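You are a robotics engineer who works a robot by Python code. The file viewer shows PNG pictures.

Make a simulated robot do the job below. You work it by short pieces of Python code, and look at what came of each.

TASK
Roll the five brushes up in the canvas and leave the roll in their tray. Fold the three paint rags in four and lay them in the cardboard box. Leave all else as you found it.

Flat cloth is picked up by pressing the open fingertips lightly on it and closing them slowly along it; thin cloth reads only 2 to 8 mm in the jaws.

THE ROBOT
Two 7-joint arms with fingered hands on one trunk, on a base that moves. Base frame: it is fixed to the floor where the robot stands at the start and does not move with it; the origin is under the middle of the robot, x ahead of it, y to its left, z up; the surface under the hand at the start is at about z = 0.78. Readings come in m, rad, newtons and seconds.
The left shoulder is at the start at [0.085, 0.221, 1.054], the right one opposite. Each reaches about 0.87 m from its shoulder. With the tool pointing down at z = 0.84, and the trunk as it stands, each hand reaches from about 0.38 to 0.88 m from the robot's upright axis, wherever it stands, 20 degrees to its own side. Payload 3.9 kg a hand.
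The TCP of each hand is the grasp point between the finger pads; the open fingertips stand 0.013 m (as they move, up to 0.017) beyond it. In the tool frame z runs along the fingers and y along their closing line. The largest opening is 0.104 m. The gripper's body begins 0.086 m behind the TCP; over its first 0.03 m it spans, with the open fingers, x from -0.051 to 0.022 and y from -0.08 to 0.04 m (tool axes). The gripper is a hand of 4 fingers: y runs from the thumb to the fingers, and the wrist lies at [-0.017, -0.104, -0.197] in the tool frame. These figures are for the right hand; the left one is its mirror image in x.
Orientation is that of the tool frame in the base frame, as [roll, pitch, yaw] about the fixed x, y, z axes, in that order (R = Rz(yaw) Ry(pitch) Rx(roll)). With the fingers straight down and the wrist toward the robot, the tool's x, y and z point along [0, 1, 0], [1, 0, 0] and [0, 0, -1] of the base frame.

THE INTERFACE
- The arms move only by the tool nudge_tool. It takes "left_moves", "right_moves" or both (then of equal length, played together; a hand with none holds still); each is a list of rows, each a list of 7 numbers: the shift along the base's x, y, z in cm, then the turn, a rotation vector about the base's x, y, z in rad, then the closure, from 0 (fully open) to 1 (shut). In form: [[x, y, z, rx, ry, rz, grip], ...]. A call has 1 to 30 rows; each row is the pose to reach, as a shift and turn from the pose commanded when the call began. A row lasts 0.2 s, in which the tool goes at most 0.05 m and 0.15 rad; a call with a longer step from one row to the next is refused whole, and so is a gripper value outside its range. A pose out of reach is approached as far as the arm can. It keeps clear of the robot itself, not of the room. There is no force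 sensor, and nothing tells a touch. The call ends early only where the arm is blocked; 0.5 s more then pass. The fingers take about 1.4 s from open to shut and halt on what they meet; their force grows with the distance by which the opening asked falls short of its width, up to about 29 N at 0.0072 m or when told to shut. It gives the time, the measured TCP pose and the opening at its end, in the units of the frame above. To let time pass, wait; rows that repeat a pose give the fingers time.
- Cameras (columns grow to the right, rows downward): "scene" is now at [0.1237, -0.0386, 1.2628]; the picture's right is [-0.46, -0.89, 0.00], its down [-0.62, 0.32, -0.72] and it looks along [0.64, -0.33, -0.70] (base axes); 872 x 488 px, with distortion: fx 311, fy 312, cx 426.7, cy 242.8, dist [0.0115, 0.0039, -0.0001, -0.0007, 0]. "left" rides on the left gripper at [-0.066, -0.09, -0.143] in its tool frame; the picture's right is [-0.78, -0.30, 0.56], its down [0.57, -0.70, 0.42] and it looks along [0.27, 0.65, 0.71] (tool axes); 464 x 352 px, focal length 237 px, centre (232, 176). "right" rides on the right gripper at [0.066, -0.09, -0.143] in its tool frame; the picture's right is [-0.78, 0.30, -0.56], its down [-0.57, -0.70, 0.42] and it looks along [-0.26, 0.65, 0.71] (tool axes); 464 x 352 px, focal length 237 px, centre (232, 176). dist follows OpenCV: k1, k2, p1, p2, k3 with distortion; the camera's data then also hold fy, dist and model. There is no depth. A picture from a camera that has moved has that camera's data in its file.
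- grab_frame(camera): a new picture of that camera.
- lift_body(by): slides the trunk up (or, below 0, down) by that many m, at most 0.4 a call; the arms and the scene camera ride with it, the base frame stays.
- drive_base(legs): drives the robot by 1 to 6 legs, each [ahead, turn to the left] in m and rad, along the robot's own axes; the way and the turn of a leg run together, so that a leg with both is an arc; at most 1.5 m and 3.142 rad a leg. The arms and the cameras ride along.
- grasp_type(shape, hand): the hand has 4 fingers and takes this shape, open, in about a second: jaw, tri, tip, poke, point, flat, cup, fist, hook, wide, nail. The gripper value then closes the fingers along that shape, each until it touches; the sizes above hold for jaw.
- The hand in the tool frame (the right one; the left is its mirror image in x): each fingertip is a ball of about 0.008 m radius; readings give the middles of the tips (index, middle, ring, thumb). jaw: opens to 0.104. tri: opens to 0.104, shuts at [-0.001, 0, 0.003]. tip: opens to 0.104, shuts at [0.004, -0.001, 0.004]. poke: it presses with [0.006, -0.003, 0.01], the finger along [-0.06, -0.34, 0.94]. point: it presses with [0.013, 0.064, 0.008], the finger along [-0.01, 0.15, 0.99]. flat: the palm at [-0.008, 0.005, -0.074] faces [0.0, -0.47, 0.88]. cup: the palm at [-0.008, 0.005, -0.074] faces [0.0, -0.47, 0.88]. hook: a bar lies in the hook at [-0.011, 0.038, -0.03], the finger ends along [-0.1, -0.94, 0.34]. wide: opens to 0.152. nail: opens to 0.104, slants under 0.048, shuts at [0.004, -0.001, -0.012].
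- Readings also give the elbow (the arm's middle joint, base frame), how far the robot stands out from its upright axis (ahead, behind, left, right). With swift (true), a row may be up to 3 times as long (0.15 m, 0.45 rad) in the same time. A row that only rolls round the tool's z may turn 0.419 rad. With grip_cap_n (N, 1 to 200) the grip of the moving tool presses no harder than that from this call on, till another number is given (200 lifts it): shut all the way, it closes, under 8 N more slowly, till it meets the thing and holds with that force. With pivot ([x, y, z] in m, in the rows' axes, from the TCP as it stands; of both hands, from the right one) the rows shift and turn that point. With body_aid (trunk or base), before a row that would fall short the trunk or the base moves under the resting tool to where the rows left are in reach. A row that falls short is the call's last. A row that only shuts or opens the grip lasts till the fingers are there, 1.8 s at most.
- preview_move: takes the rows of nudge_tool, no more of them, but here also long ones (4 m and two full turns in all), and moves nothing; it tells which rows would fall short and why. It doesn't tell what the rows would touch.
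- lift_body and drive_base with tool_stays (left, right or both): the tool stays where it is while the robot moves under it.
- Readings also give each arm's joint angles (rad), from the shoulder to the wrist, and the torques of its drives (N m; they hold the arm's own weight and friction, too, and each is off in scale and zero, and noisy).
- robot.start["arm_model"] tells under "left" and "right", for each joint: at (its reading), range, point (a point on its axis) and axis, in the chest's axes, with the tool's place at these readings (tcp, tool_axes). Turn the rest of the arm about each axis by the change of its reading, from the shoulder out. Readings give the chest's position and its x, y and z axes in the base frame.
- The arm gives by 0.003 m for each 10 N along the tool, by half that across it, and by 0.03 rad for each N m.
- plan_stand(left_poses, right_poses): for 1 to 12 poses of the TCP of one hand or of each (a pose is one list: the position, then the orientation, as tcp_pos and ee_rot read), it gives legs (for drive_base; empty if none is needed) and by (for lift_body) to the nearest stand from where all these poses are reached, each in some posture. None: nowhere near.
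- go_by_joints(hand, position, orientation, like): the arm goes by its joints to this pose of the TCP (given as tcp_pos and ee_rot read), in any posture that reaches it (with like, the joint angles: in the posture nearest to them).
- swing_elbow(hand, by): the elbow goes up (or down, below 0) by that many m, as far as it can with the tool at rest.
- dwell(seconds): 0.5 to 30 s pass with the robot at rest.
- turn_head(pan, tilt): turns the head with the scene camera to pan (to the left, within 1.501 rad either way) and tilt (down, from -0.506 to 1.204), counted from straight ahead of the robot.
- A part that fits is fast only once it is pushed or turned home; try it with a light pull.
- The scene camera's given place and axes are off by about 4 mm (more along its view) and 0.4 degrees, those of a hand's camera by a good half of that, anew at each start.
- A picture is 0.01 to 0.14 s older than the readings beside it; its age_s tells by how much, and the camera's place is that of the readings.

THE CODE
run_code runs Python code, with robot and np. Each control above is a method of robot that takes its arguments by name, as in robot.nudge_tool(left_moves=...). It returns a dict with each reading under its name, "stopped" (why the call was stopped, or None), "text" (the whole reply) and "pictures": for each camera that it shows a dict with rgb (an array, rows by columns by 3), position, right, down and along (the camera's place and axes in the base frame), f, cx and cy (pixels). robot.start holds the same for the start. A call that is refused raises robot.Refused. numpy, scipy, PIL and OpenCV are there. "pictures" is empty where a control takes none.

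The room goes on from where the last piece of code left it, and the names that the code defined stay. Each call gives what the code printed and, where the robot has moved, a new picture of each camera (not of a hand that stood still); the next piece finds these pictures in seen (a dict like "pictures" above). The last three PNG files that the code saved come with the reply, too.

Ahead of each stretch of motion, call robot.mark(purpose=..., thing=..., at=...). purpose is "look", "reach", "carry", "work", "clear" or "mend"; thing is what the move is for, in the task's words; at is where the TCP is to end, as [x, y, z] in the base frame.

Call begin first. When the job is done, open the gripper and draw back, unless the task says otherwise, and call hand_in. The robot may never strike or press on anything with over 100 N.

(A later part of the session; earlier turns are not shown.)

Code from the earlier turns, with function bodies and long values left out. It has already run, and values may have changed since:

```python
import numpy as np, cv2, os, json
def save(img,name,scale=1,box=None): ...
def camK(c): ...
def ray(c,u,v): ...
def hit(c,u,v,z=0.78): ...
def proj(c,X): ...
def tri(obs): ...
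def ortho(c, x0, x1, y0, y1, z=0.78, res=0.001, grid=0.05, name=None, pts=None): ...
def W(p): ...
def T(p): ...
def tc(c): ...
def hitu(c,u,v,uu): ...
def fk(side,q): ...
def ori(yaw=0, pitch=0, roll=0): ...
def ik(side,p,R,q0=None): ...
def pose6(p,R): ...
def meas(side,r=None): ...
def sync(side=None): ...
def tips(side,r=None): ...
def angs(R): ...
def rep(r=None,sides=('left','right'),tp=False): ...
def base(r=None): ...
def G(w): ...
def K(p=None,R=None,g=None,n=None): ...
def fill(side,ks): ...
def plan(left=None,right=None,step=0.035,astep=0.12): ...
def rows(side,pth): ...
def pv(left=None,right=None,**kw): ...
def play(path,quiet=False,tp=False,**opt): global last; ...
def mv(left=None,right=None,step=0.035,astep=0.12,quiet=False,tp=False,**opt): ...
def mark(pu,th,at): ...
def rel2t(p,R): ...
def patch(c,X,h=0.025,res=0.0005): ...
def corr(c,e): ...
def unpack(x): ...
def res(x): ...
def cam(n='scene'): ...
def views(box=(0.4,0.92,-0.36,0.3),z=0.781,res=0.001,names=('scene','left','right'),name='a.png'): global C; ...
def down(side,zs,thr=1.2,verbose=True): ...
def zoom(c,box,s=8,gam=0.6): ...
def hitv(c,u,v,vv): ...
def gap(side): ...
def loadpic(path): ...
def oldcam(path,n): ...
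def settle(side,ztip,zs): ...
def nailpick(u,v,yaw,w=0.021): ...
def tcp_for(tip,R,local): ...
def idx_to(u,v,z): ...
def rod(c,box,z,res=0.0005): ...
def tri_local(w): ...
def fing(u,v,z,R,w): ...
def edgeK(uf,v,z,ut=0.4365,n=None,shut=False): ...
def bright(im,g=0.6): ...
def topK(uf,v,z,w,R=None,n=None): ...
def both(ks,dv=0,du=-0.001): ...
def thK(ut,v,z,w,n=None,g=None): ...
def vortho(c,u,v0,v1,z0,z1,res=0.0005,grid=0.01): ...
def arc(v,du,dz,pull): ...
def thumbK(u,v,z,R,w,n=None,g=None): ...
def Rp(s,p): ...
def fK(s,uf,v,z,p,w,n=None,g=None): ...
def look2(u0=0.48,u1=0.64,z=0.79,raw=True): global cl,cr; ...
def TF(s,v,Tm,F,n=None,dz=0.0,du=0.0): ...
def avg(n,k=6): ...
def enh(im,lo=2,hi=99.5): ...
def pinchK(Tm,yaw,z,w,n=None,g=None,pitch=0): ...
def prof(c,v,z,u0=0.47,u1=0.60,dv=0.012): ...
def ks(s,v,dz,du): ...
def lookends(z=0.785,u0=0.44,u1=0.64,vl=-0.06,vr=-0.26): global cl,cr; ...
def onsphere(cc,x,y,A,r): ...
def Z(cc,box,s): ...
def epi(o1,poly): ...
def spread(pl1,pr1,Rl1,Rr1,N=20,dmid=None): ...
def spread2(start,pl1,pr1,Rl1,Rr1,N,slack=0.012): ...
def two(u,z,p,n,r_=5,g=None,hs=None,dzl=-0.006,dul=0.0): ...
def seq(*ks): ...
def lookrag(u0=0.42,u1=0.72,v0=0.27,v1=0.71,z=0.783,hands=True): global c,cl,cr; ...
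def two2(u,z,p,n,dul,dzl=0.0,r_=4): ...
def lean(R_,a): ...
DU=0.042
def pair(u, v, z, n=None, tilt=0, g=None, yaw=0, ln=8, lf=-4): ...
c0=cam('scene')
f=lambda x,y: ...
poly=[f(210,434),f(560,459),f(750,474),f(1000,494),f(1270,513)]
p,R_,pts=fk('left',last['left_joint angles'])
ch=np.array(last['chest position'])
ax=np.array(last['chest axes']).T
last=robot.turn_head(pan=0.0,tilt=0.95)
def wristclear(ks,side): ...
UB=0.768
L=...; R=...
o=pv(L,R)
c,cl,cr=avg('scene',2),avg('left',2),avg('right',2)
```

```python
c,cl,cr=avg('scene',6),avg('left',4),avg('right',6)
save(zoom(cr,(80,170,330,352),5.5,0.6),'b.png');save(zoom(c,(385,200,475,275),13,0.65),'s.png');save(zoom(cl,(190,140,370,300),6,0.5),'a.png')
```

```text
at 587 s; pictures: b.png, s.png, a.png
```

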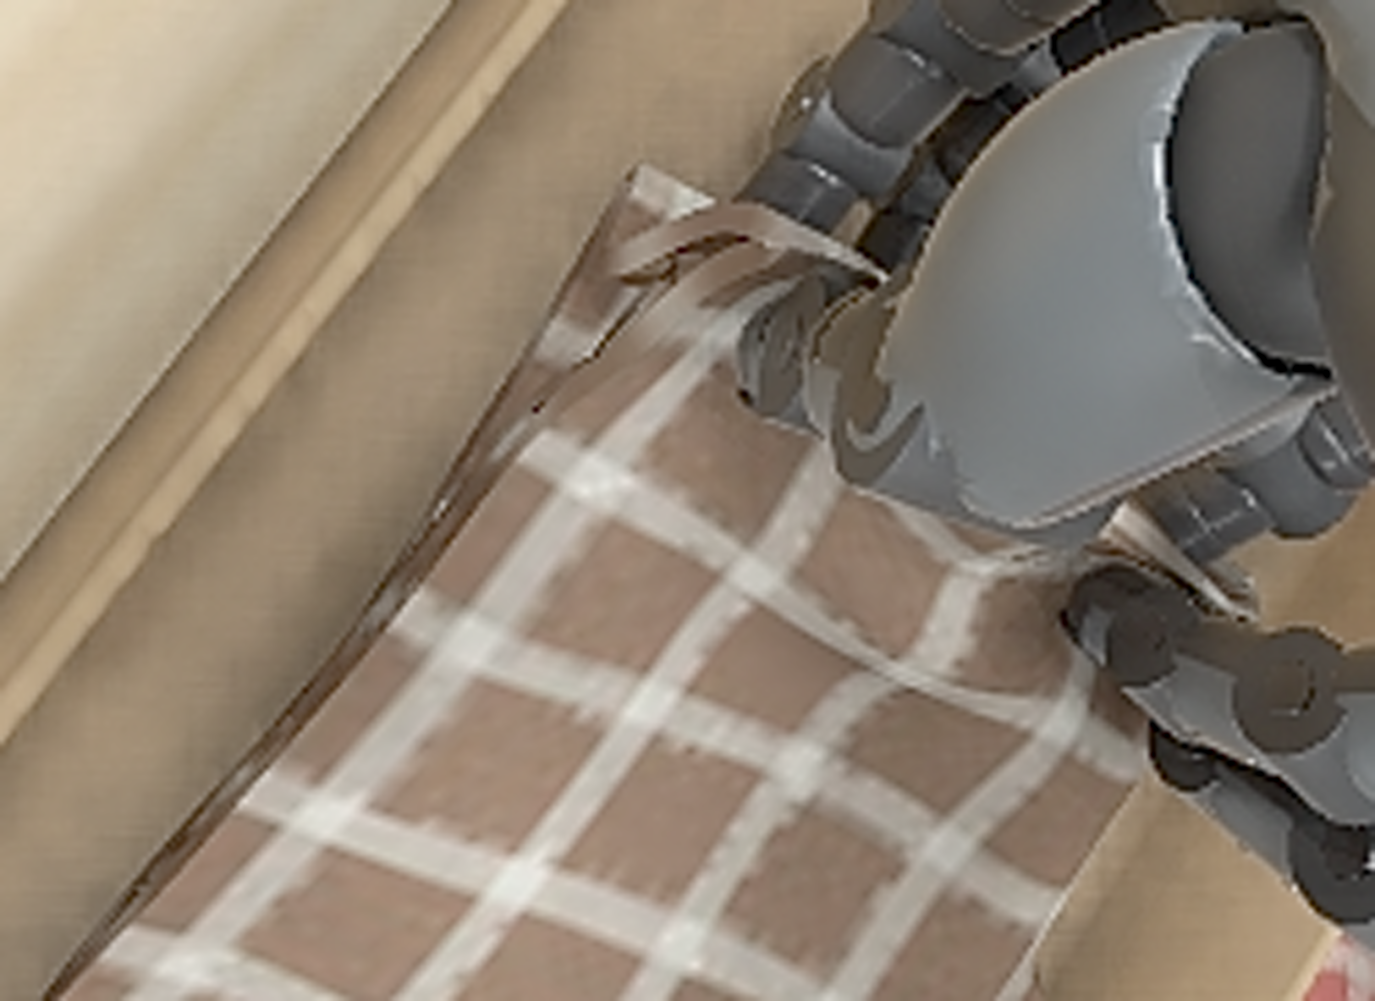

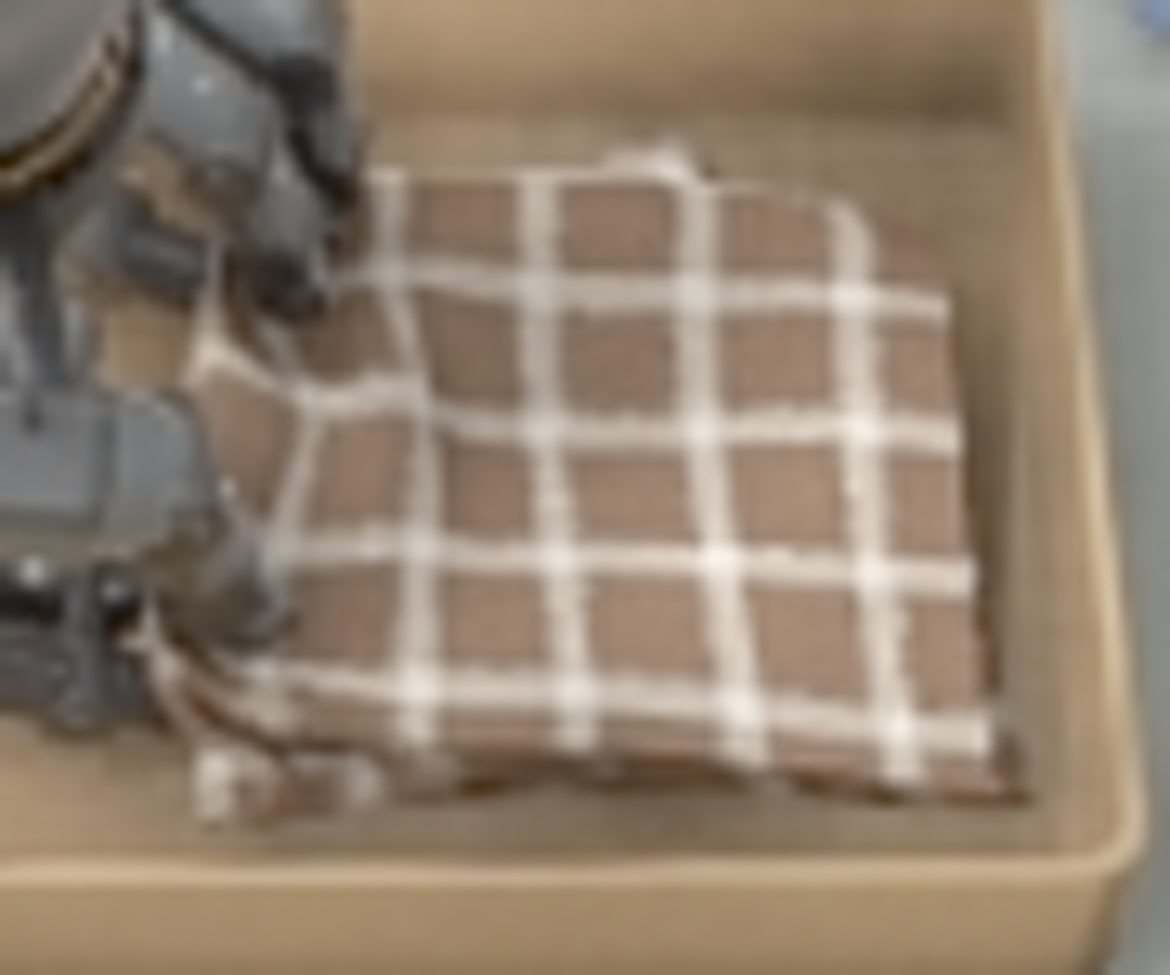

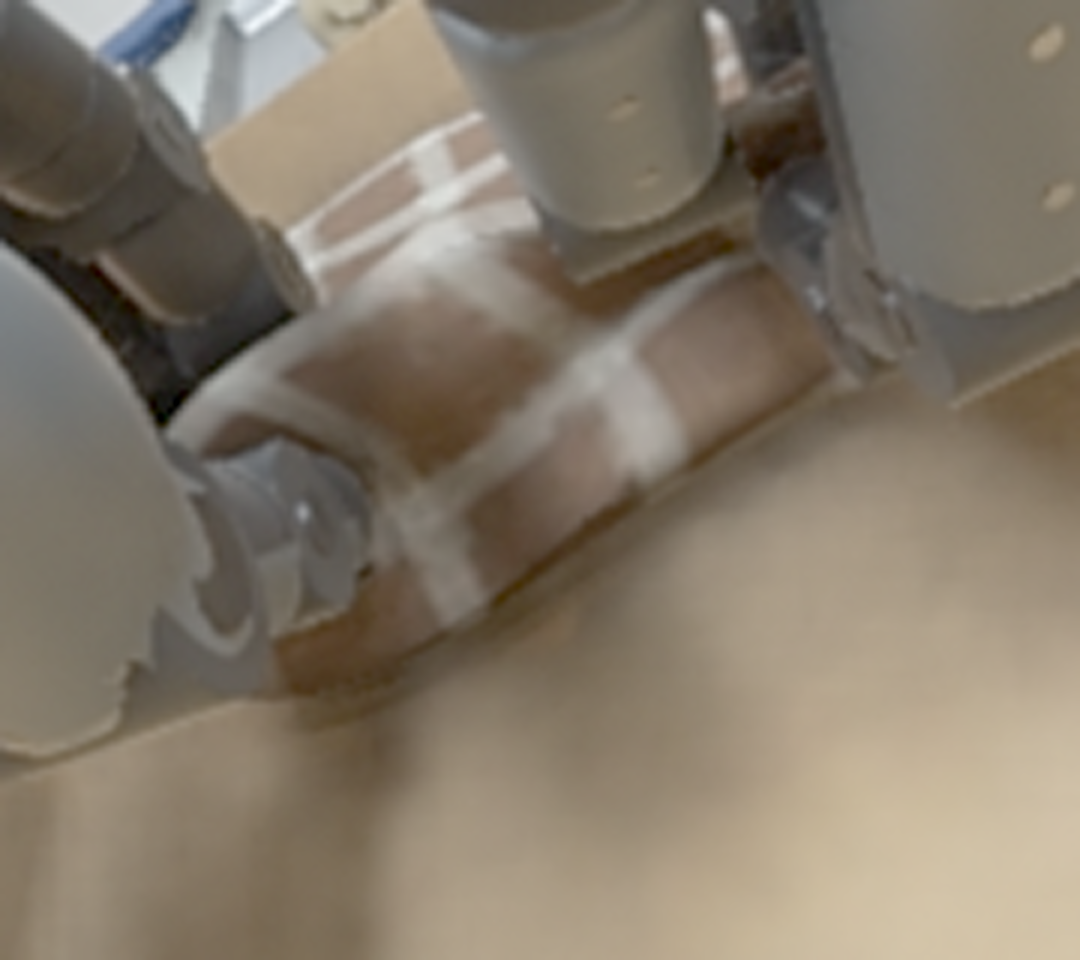

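```python
zr=Z(cr,(80,170),5.5);zs=Z(c,(385,200),13)
for a,b in (((600,485),(415,690)),((465,650),(572,700)),((325,820),(738,715)),((185,965),(885,735)),((750,578),(420,548)),((645,712),(558,555)),((520,882),(718,562)),((800,765),(540,428)),((688,945),(703,425)),((945,850),(540,288)),((640,170),(200,822)),((540,345),(360,805)),((50,995),(1030,797))):
    X_,e=tri([zr(*a),zs(*b)]);print(X_.round(4),round(e[0],4))
```

```text
[0.7212 0.491  0.8079] 0.0017
[0.7194 0.463  0.8078] 0.0017
[0.7195 0.4331 0.8035] 0.0019
[0.7175 0.4066 0.7999] 0.0016
[0.7477 0.4912 0.8132] 0.0008
[0.7497 0.4661 0.8084] 0.0007
[0.75   0.4366 0.8065] 0.001
[0.778  0.4697 0.8092] 0.0005
[0.7793 0.4392 0.8093] 0.0008
[0.8082 0.47   0.8134] 0.0005
[0.7061 0.5295 0.7857] 0.0016
[0.7073 0.5003 0.7914] 0.0022
[0.7152 0.379  0.7784] 0.0009
at 587 s; pictures: none, as the robot has not moved
```

```python
mark('mend','brown rag',[0.725,0.527,0.816])
L,R=seq(pair(UB,0.50,0.87,3,tilt=-33),pair(UB,0.45,0.955,4,tilt=-30),pair(UB,0.42,0.978,2,tilt=-30),pair(UB,0.345,0.972,4,tilt=-30),pair(UB,0.34,0.94,3,tilt=-30))
print(wristclear(L,'left').min(),wristclear(R,'right').min())
o=pv(L,R)
if 'every row' in o['text']: mv(L,R);print(gap('left'),gap('right'))
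c,cl,cr=cam('scene'),cam('left'),cam('right')
save(np.hstack([bright(cl['rgb']),bright(cr['rgb'])]),'b.png',1.7);save(zoom(c,(400,140,580,290),6,0.7),'s.png')
```

```text
0.125 0.131
every row is in reach
left fingertips at the last pose, as now bent (base frame): [[0.856, 0.145, 0.942], [0.873, 0.139, 0.941], [0.908, 0.181, 0.991], [0.866, 0.16, 0.936]]
right fingertips at the last pose, as now bent (base frame): [[0.779, 0.181, 0.931], [0.797, 0.176, 0.934], [0.811, 0.196, 1.002], [0.784, 0.165, 0.943]]
left tcp [0.8104 0.3435 0.9394] err mm [ 0.4  3.5 -0.6] ypr [-94.   30.3  -2.1] w 0.0049 elbow [0.57 0.69 1.2 ]
right tcp [0.7273 0.3422 0.9392] err mm [ 1.3  2.2 -0.8] ypr [ 91.7 -30.3  -7.9] w 0.0033 elbow [0.52 0.13 1.34]
[ 0.0013  0.0022 -0.016 ] [ 0.0031  0.0016 -0.0128]
at 591 s; pictures: scene, right, left, b.png, s.png
```

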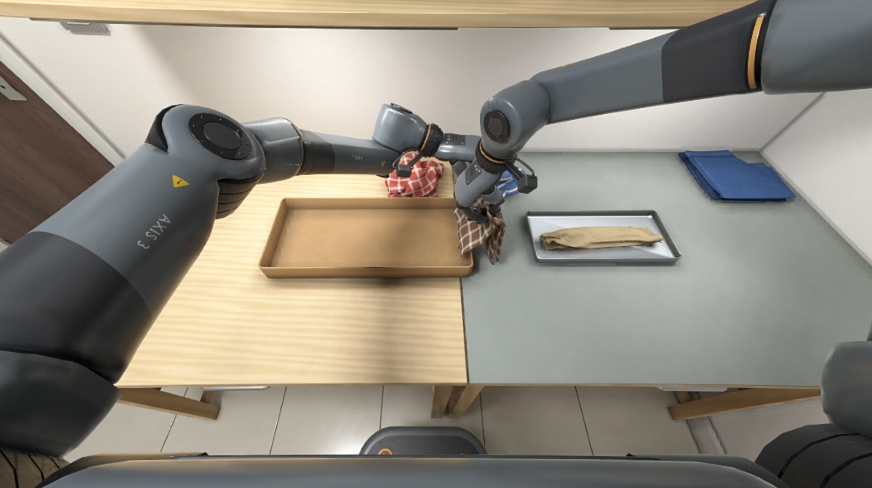

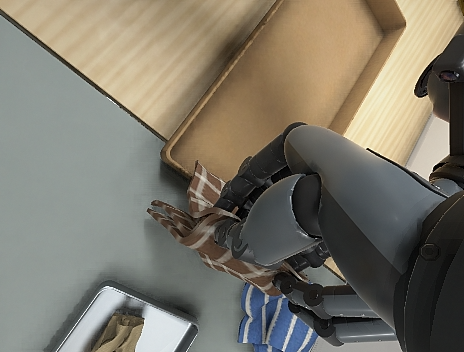

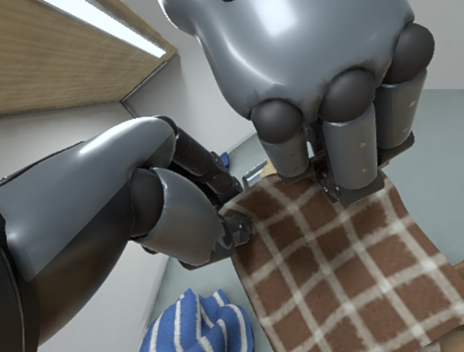

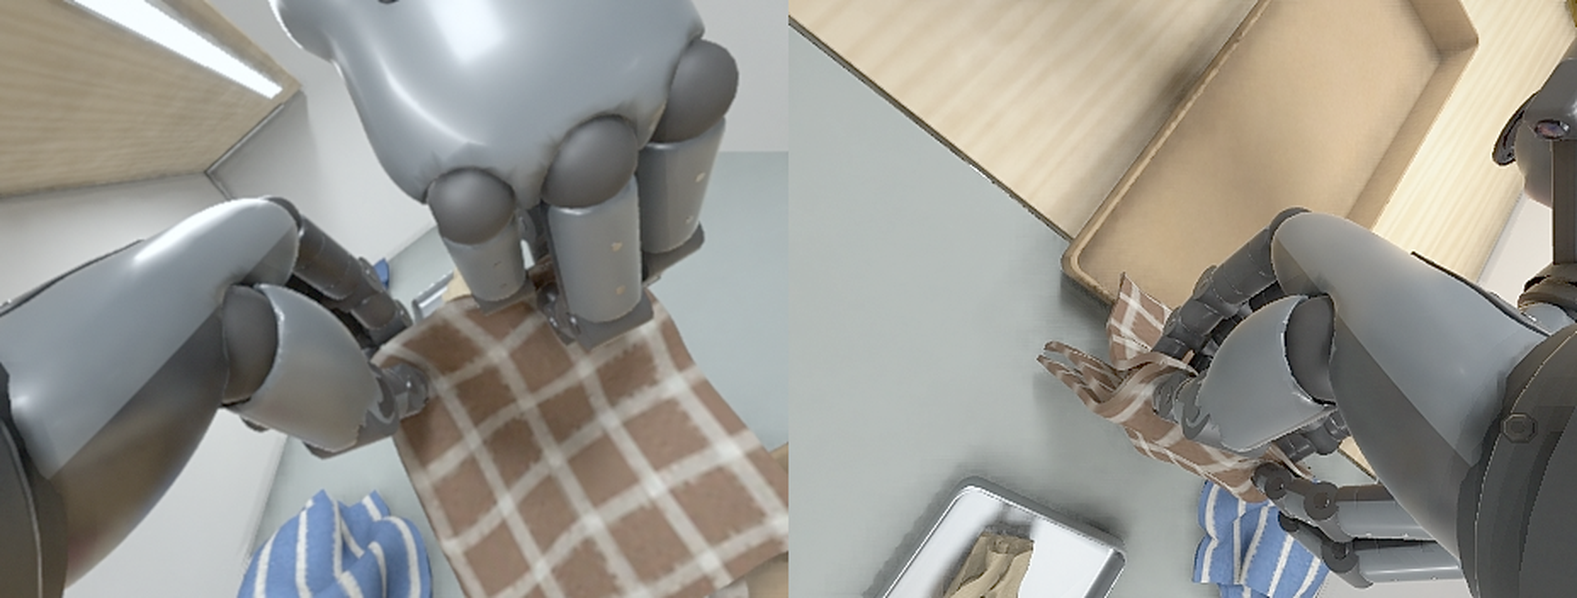

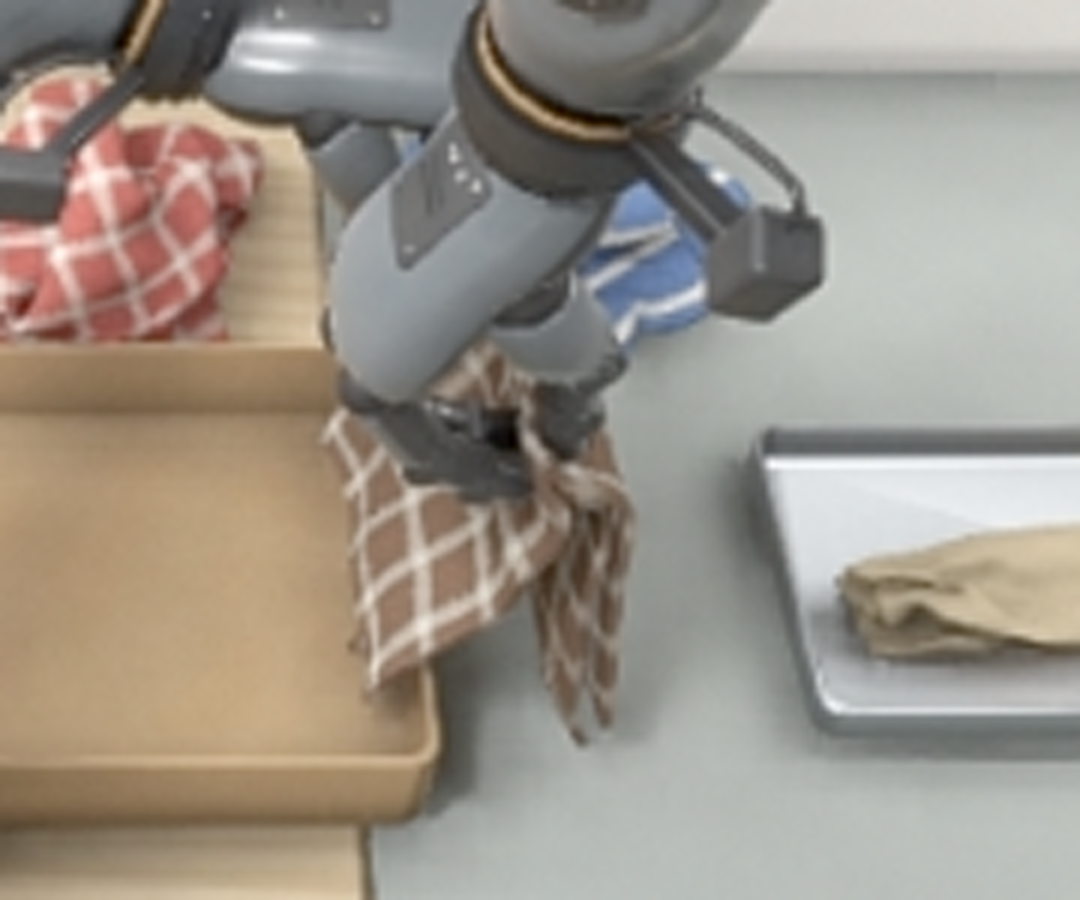

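```python
L,R=seq(pair(UB,0.31,0.975,3,tilt=-30),pair(UB,0.29,0.98,2,tilt=-30),pair(UB,0.30,0.95,3,tilt=-30))
print(wristclear(L,'left').min(),wristclear(R,'right').min())
o=pv(L,R)
if 'every row' in o['text']: mv(L,R);print(gap('left'),gap('right'))
c,cl,cr=cam('scene'),cam('left'),cam('right')
save(np.hstack([bright(cl['rgb']),bright(cr['rgb'])]),'b.png',1.7);save(zoom(c,(420,140,600,290),6,0.7),'s.png')
```

```text
0.123 0.13
every row is in reach
left fingertips at the last pose, as now bent (base frame): [[0.847, 0.106, 0.952], [0.865, 0.101, 0.951], [0.899, 0.142, 1.001], [0.857, 0.121, 0.946]]
right fingertips at the last pose, as now bent (base frame): [[0.77, 0.142, 0.941], [0.788, 0.138, 0.944], [0.802, 0.157, 1.012], [0.775, 0.126, 0.953]]
left tcp [0.8104 0.305  0.9507] err mm [0.4 5.  0.7] ypr [-94.   30.3  -2.1] w 0.0049 elbow [0.57 0.67 1.19]
right tcp [0.725  0.3012 0.9501] err mm [-1.   1.2  0.1] ypr [ 91.7 -30.3  -7.9] w 0.0033 elbow [0.5  0.1  1.34]
[ 0.0013  0.0022 -0.016 ] [ 0.0031  0.0016 -0.0128]
at 596 s; pictures: scene, right, left, b.png, s.png
```

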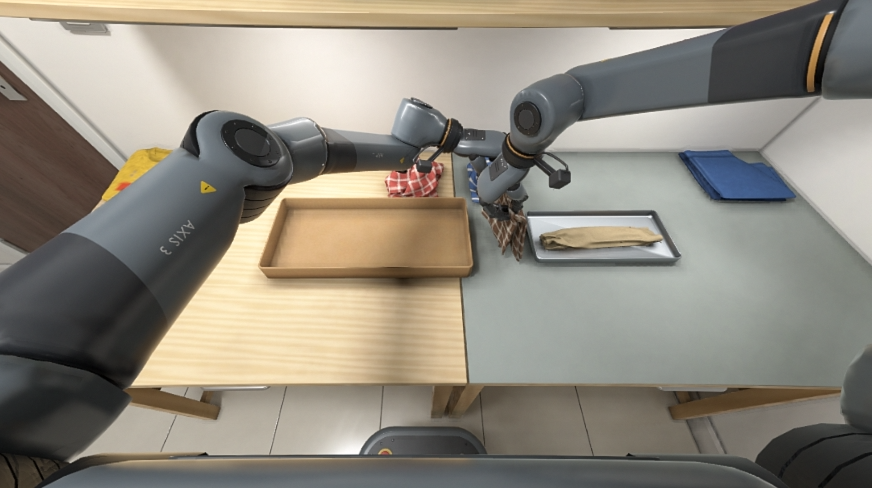

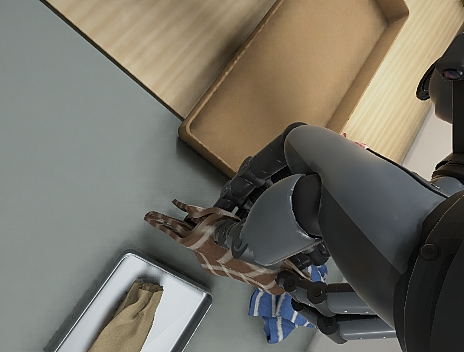

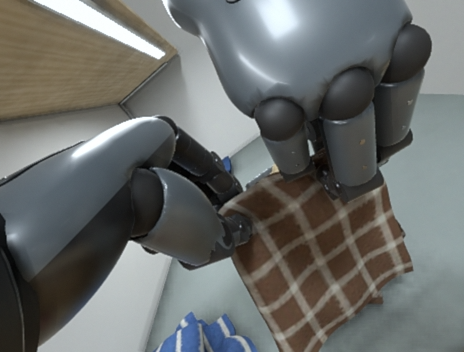

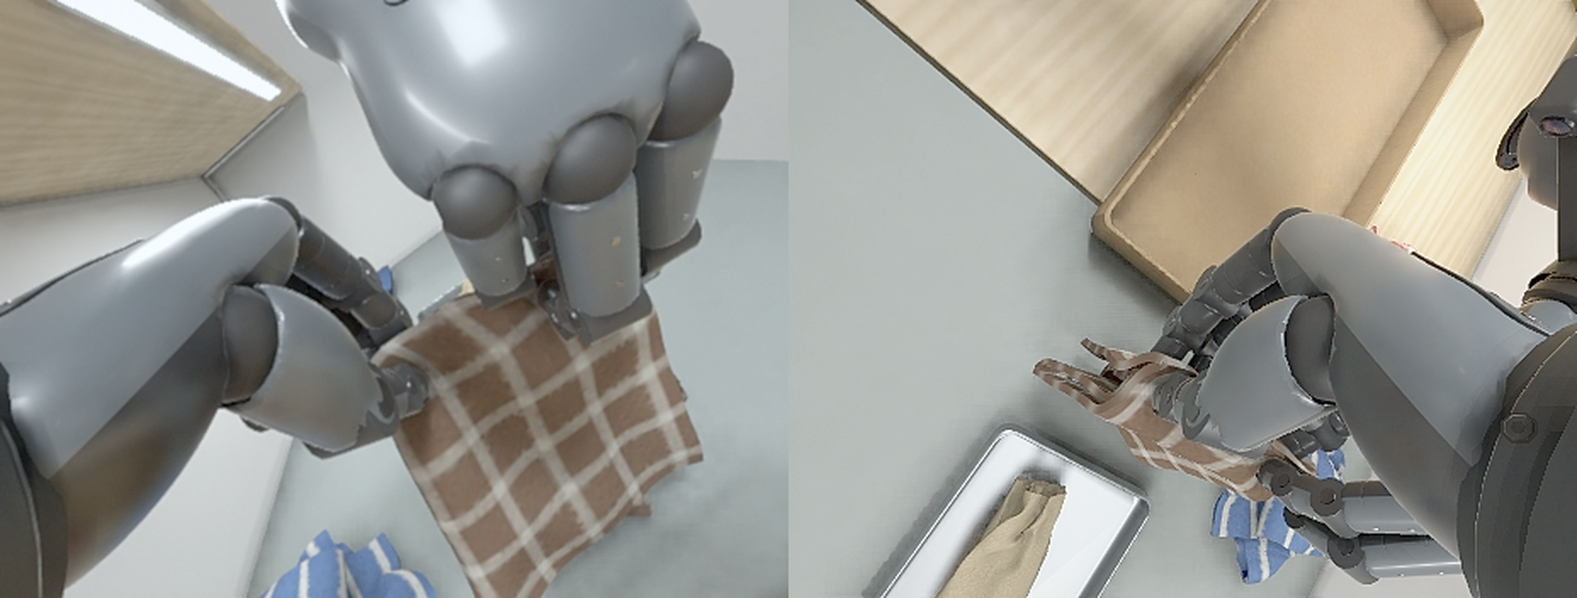

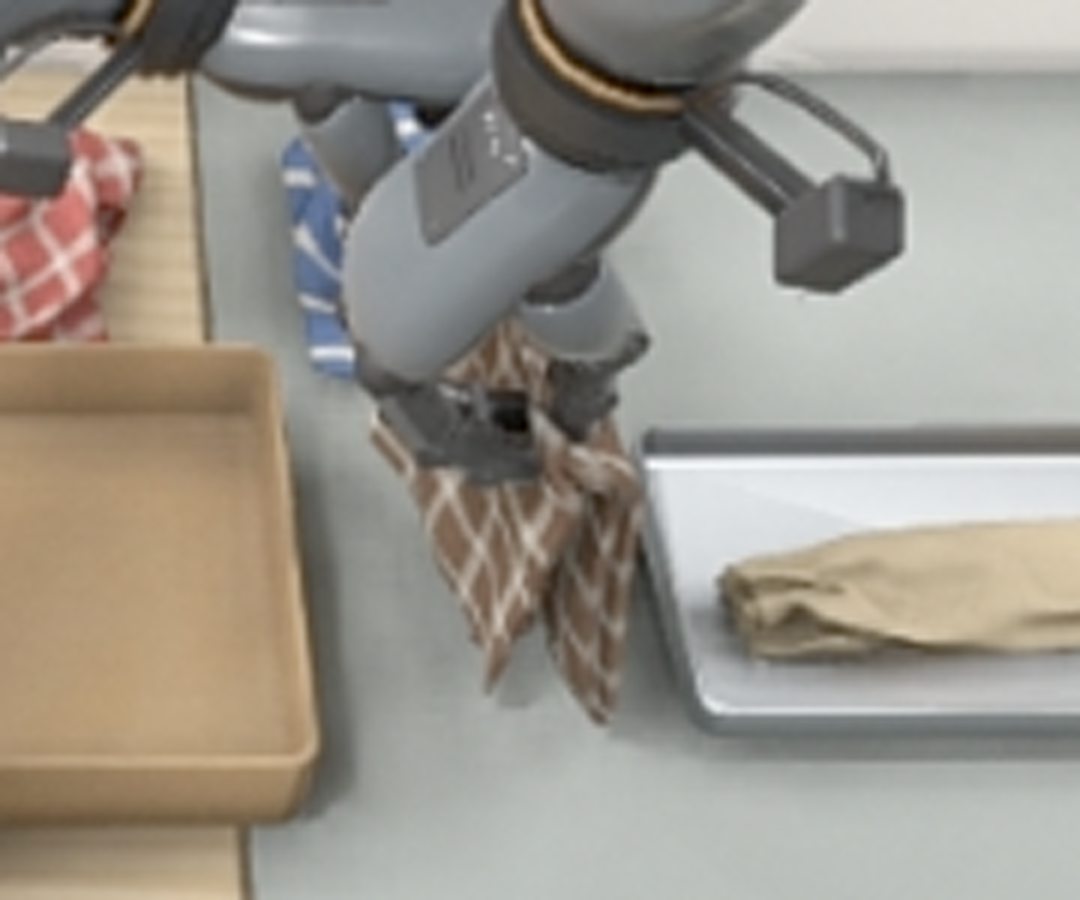

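```python
print(tri([(c,420+490/6,140+692/6),(cr,296/1.7,342/1.7)]),tri([(c,520,140+722/6),(cr,246/1.7,368/1.7)]))
L,R=seq(pair(UB,0.36,0.942,3,tilt=-30),pair(UB,0.43,0.908,4,tilt=-31),pair(UB,0.485,0.868,4,tilt=-33),pair(UB,0.52,0.838,3,tilt=-34),pair(UB,0.534,0.814,3,tilt=-35))
print(wristclear(L,'left').min(),wristclear(R,'right').min())
o=pv(L,R)
if 'every row' in o['text']: mv(L,R,tp=True);print(gap('left'),gap('right'))
c,cl,cr=avg('scene',4),avg('left',2),avg('right',3)
save(zoom(cr,(60,150,330,352),5,0.6),'b.png');save(zoom(c,(380,195,480,280),12,0.65),'s.png')
```

```text
(array([0.7271, 0.2891, 0.7885]), [0.0007993898501556078, 0.0007993898501556459]) (array([0.7041, 0.2531, 0.803 ]), [0.0011209113798029797, 0.0011209113798029509])
0.155 0.138
every row is in reach
left fingertips at the last pose, as now bent (base frame): [[0.899, 0.335, 0.817], [0.917, 0.329, 0.816], [0.952, 0.375, 0.861], [0.909, 0.349, 0.809]]
right fingertips at the last pose, as now bent (base frame): [[0.822, 0.37, 0.804], [0.84, 0.365, 0.807], [0.855, 0.39, 0.873], [0.827, 0.354, 0.818]]
left tcp [0.8084 0.5368 0.8148] err mm [-1.6  2.8  0.8] ypr [-94.   35.2  -1.7] w 0.0049 elbow [0.53 0.73 1.08]
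   tips [[0.7995, 0.525, 0.819], [0.8185, 0.5216, 0.8184], [0.8423, 0.5758, 0.8639], [0.8073, 0.5406, 0.8116]] 
   q [1.127, 0.321, -2.569, 0.335, 0.956, 1.464, 0.857] tau [17.5, 5.76, 2.5, -5.12, 0.84, 0.64, 0.27]
right tcp [0.7266 0.5363 0.8146] err mm [0.6 2.3 0.6] ypr [ 92.5 -35.3  -7.8] w 0.0033 elbow [0.57 0.32 1.23]
   tips [[0.7203, 0.5431, 0.8037], [0.7384, 0.5421, 0.8087], [0.748, 0.5709, 0.8733], [0.7284, 0.5291, 0.8178]] 
   q [1.689, 0.161, -2.138, 0.979, -1.026, 0.819, 2.489] tau [18.55, 6.17, 5.78, -4.26, 0.4, -0.07, -0.11]
[ 0.0013  0.003  -0.016 ] [ 0.0031  0.0002 -0.0128]
at 603 s; pictures: scene, right, left, b.png, s.png
```

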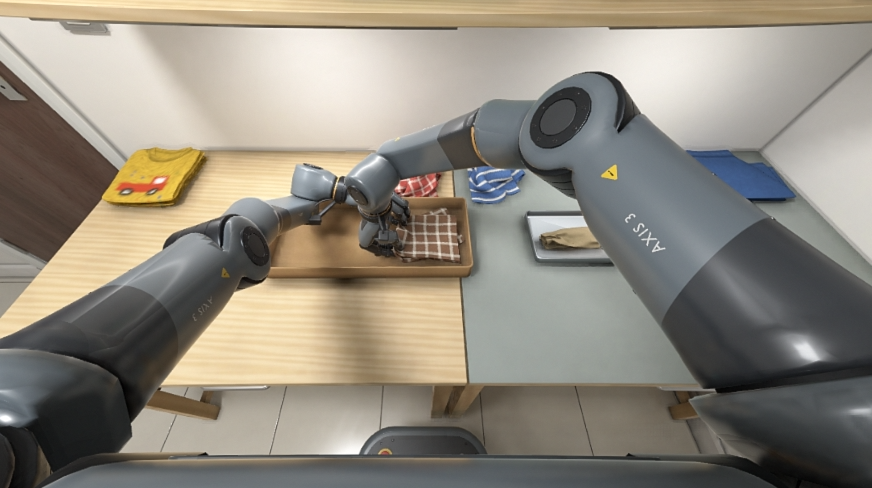

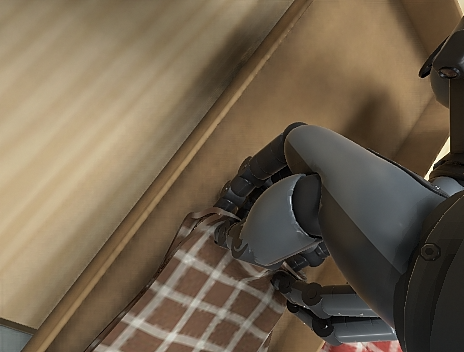

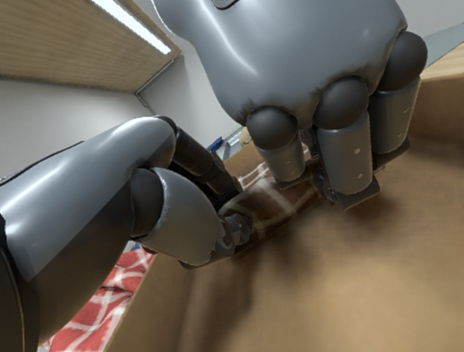

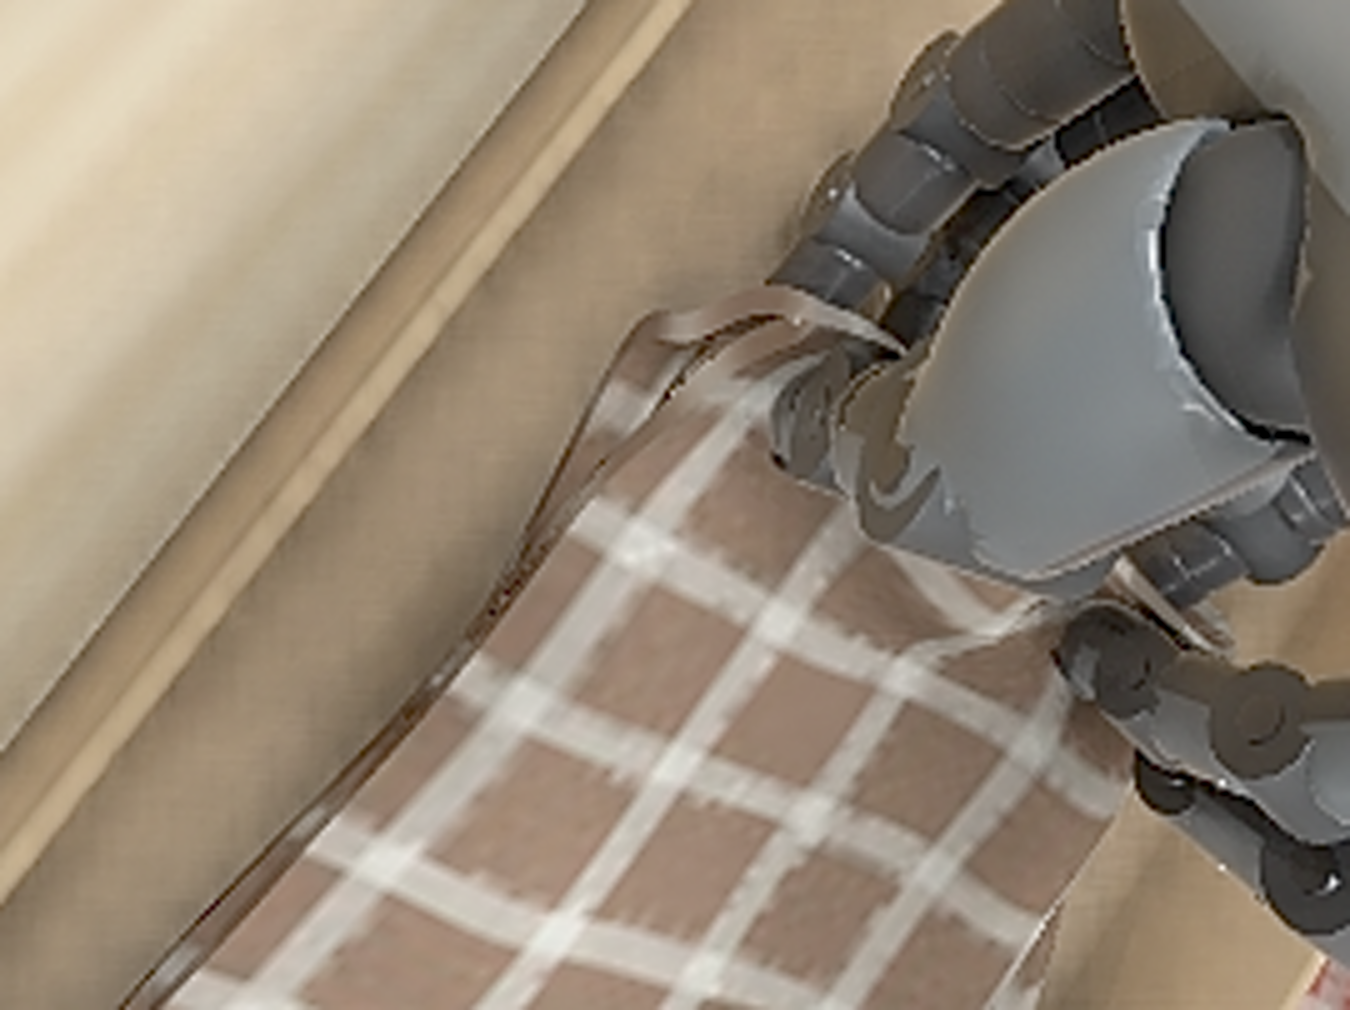

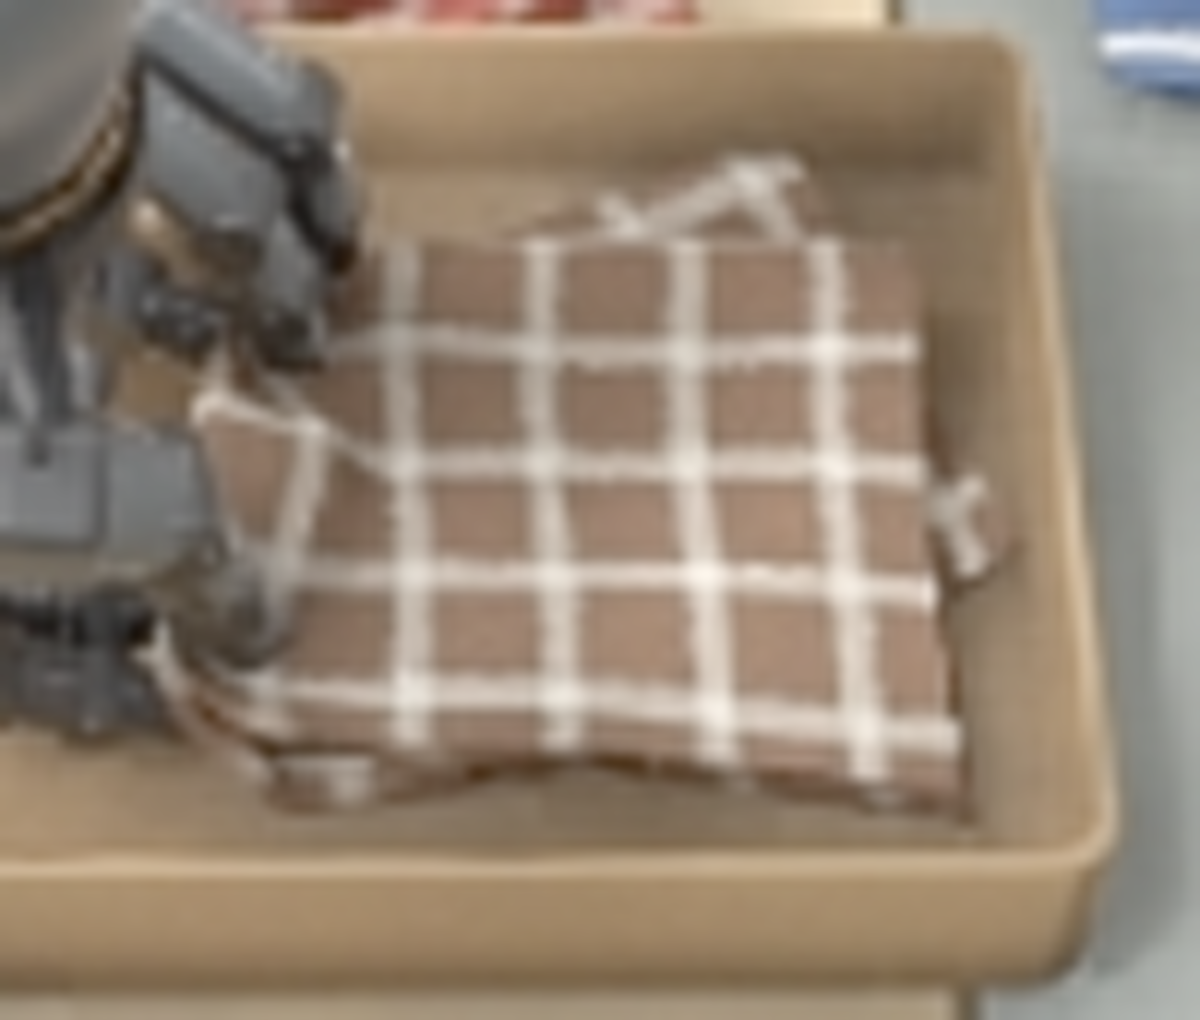

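```python
def about_near(yaw,z,n,v=0.534,u=None,tilt=-35):
    un=(UB-DU) if u is None else u
    a=np.radians(yaw);return pair(un+DU*np.cos(a),v+DU*np.sin(a),z,n,tilt=tilt,yaw=yaw)
L,R=seq(about_near(14,0.817,6))
o=pv(L,R)
if 'every row' in o['text']: mv(L,R);print(gap('left'),gap('right'))
c,cl,cr=avg('scene',4),avg('left',2),avg('right',3)
save(zoom(cr,(60,150,330,352),5,0.6),'b.png');save(zoom(c,(380,195,480,280),12,0.65),'s.png')
```

```text
every row is in reach
left fingertips at the last pose, as now bent (base frame): [[0.903, 0.353, 0.82], [0.922, 0.351, 0.82], [0.946, 0.405, 0.864], [0.91, 0.369, 0.812]]
right fingertips at the last pose, as now bent (base frame): [[0.82, 0.368, 0.807], [0.839, 0.368, 0.811], [0.847, 0.396, 0.876], [0.829, 0.354, 0.821]]
left tcp [0.8091 0.5603 0.8166] err mm [ 1.6  6.  -0.4] ypr [-80.1  35.   -2.1] w 0.0049 elbow [0.53 0.82 1.14]
right tcp [0.727  0.5366 0.8164] err mm [ 1.   2.6 -0.6] ypr [106.2 -35.2  -7.8] w 0.0033 elbow [0.57 0.31 1.24]
[ 0.0016  0.0033 -0.0157] [ 0.0038  0.0005 -0.0125]
at 604 s; pictures: scene, right, left, b.png, s.png
```

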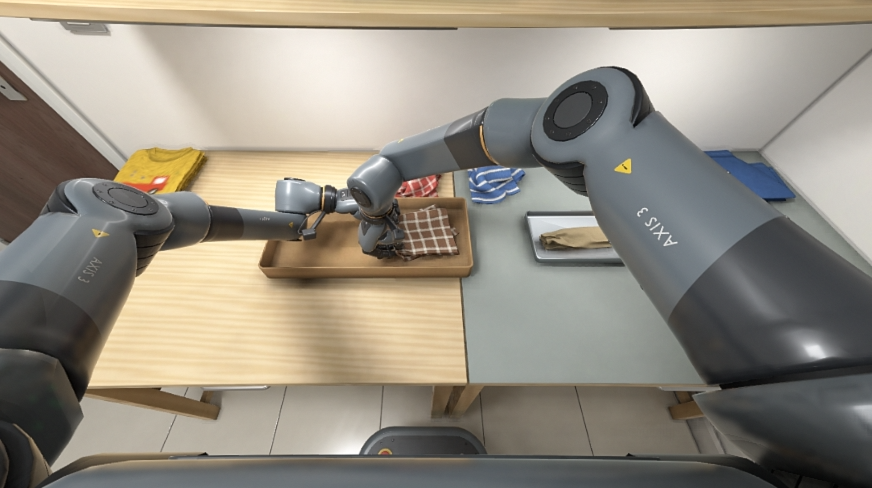

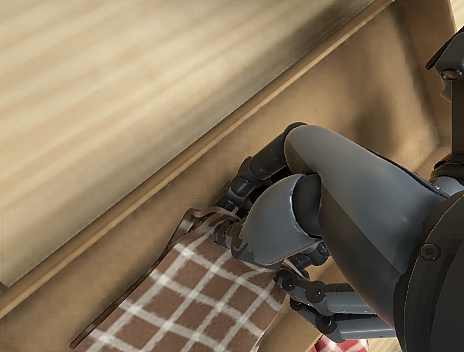

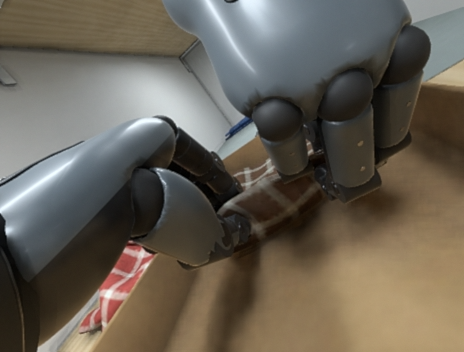

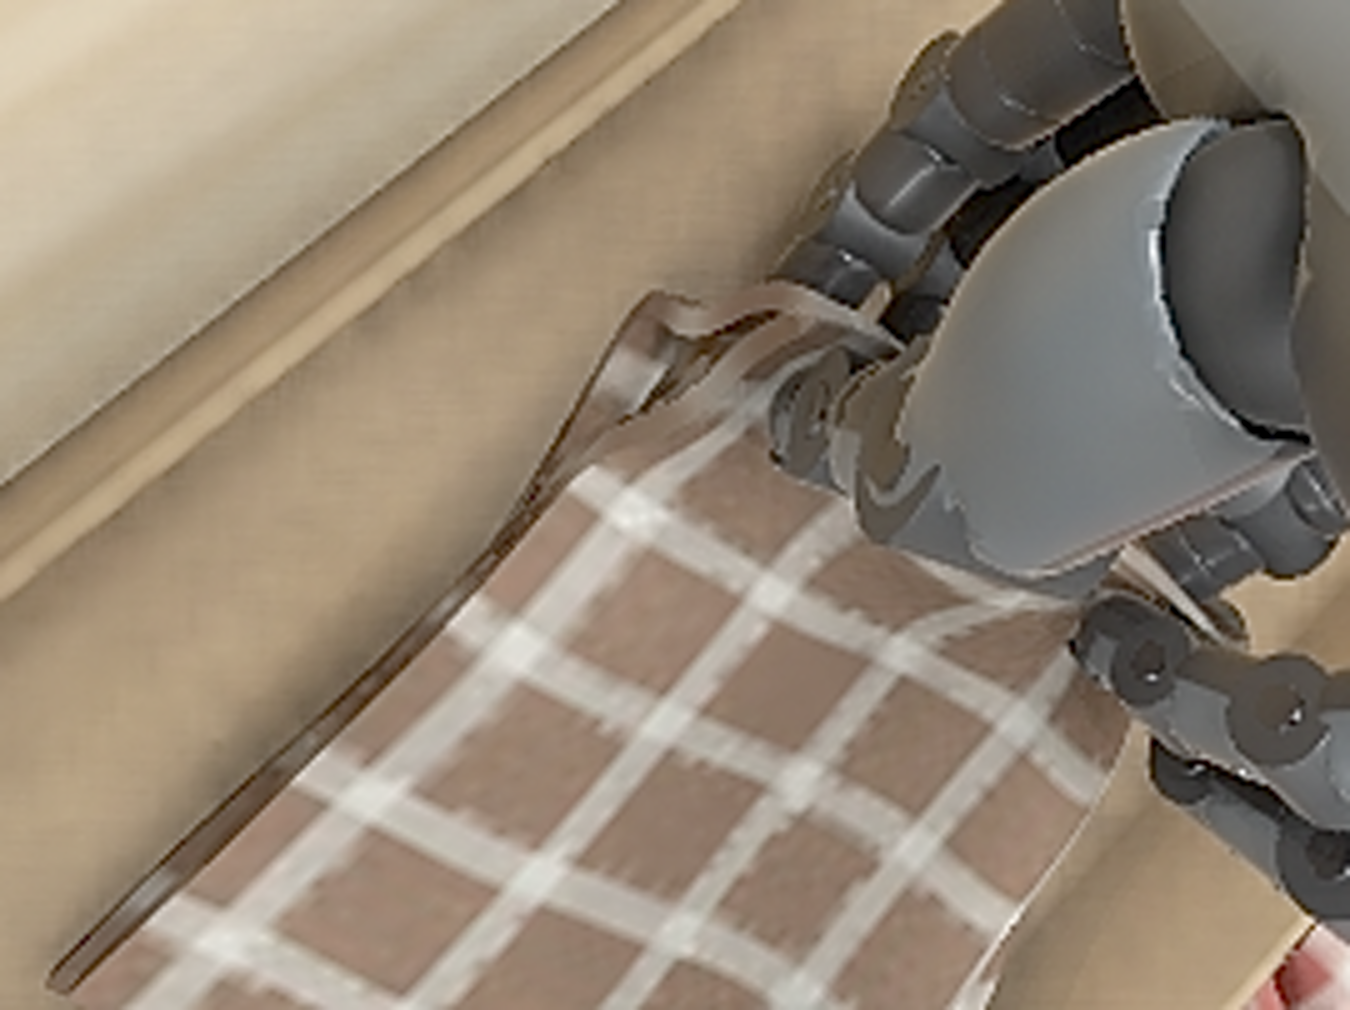

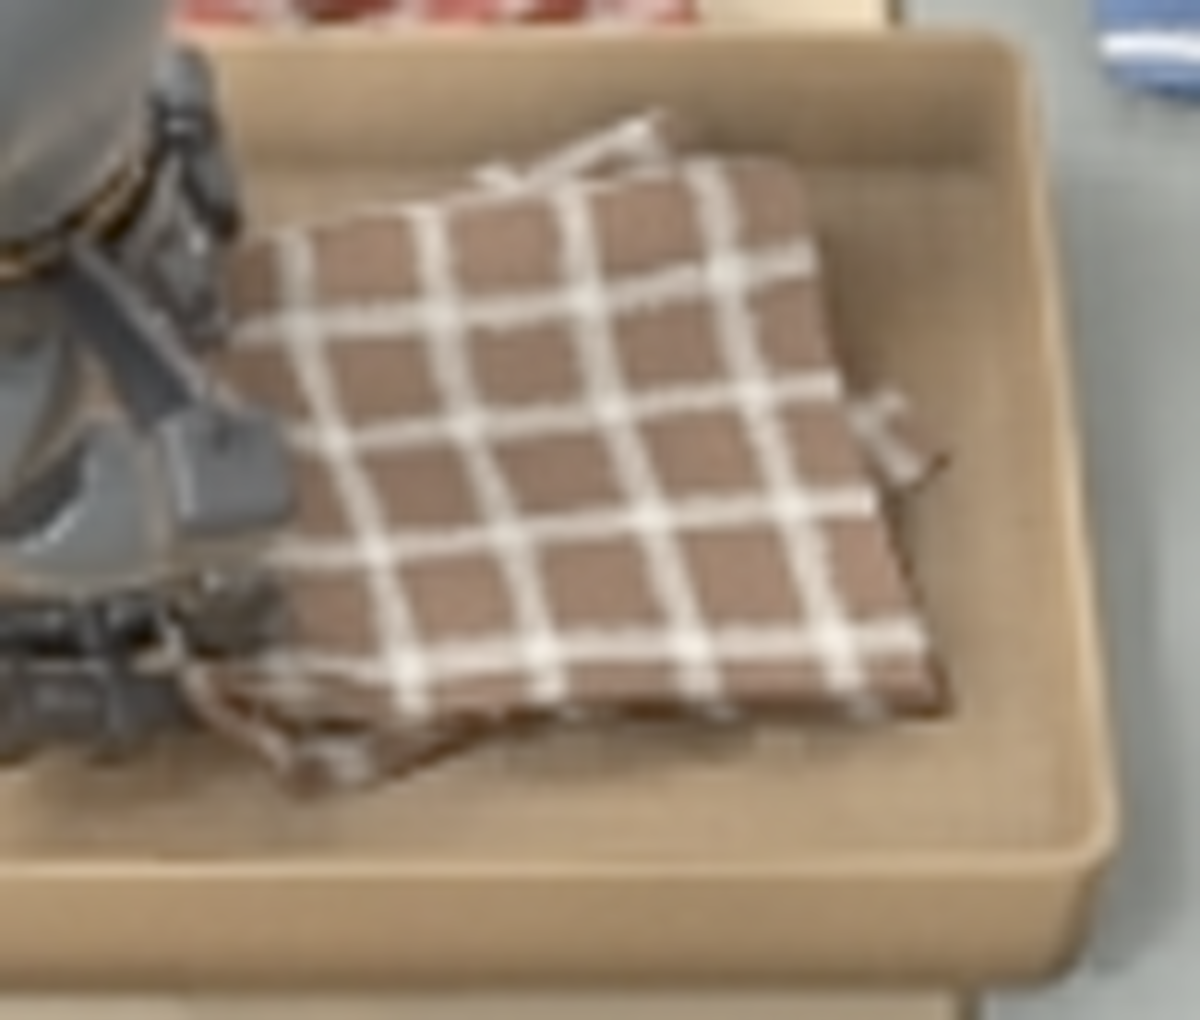

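```python
L,R=seq(pair(0.770,0.585,0.814,6,tilt=-33,yaw=4))
mv(L,R,quiet=True)
mark('clear','brown rag',[0.70,0.60,0.92])
L,R=seq(pair(0.770,0.598,0.816,4,tilt=-22,yaw=4,g=G(0.045)),pair(0.770,0.612,0.835,2,tilt=-20,yaw=4,g=G(0.05)),pair(0.765,0.61,0.885,3,tilt=-16,yaw=4,g=G(0.05)))
L+=[K([0.79,0.61,0.90],lean(ori(-88,10),2),G(0.05),5)]
R+=[K([0.70,0.44,0.94],lean(ori(75,0),10),G(0.05),5)]
L+=[K([0.76,0.58,0.895],lean(ori(-88,5),3),G(0.05),6)]
R+=[K([0.72,0.26,0.95],ori(45,15),G(0.05),6)]
print(wristclear(L,'left').min(),wristclear(R,'right').min())
o=pv(L,R)
if 'every row' in o['text']: mv(L,R)
c,cl,cr=avg('scene',5),avg('left',3),avg('right',3)
save(np.hstack([bright(cl['rgb']),bright(cr['rgb'])]),'b.png',1.7)
save(bright(ortho(c,0.65,0.90,0.35,0.68,0.795,0.0003,0.02),0.75),'a.png')
```

```text
0.15 0.174
every row is in reach
left fingertips at the last pose, as now bent (base frame): [[0.861, 0.389, 0.891], [0.88, 0.385, 0.891], [0.9, 0.407, 0.959], [0.87, 0.406, 0.892]]
right fingertips at the last pose, as now bent (base frame): [[0.766, 0.109, 0.95], [0.775, 0.092, 0.949], [0.759, 0.059, 1.011], [0.755, 0.09, 0.947]]
left tcp [0.7609 0.5842 0.8947] err mm [ 0.9  4.2 -0.3] ypr [-87.8   5.2   2.9] w 0.049 elbow [0.52 0.86 1.28]
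right tcp [0.7191 0.2647 0.951 ] err mm [-0.9  4.7  1. ] ypr [45.1 14.6  0. ] w 0.0497 elbow [ 0.36 -0.02  1.26]
at 611 s; pictures: scene, right, left, b.png, a.png
```

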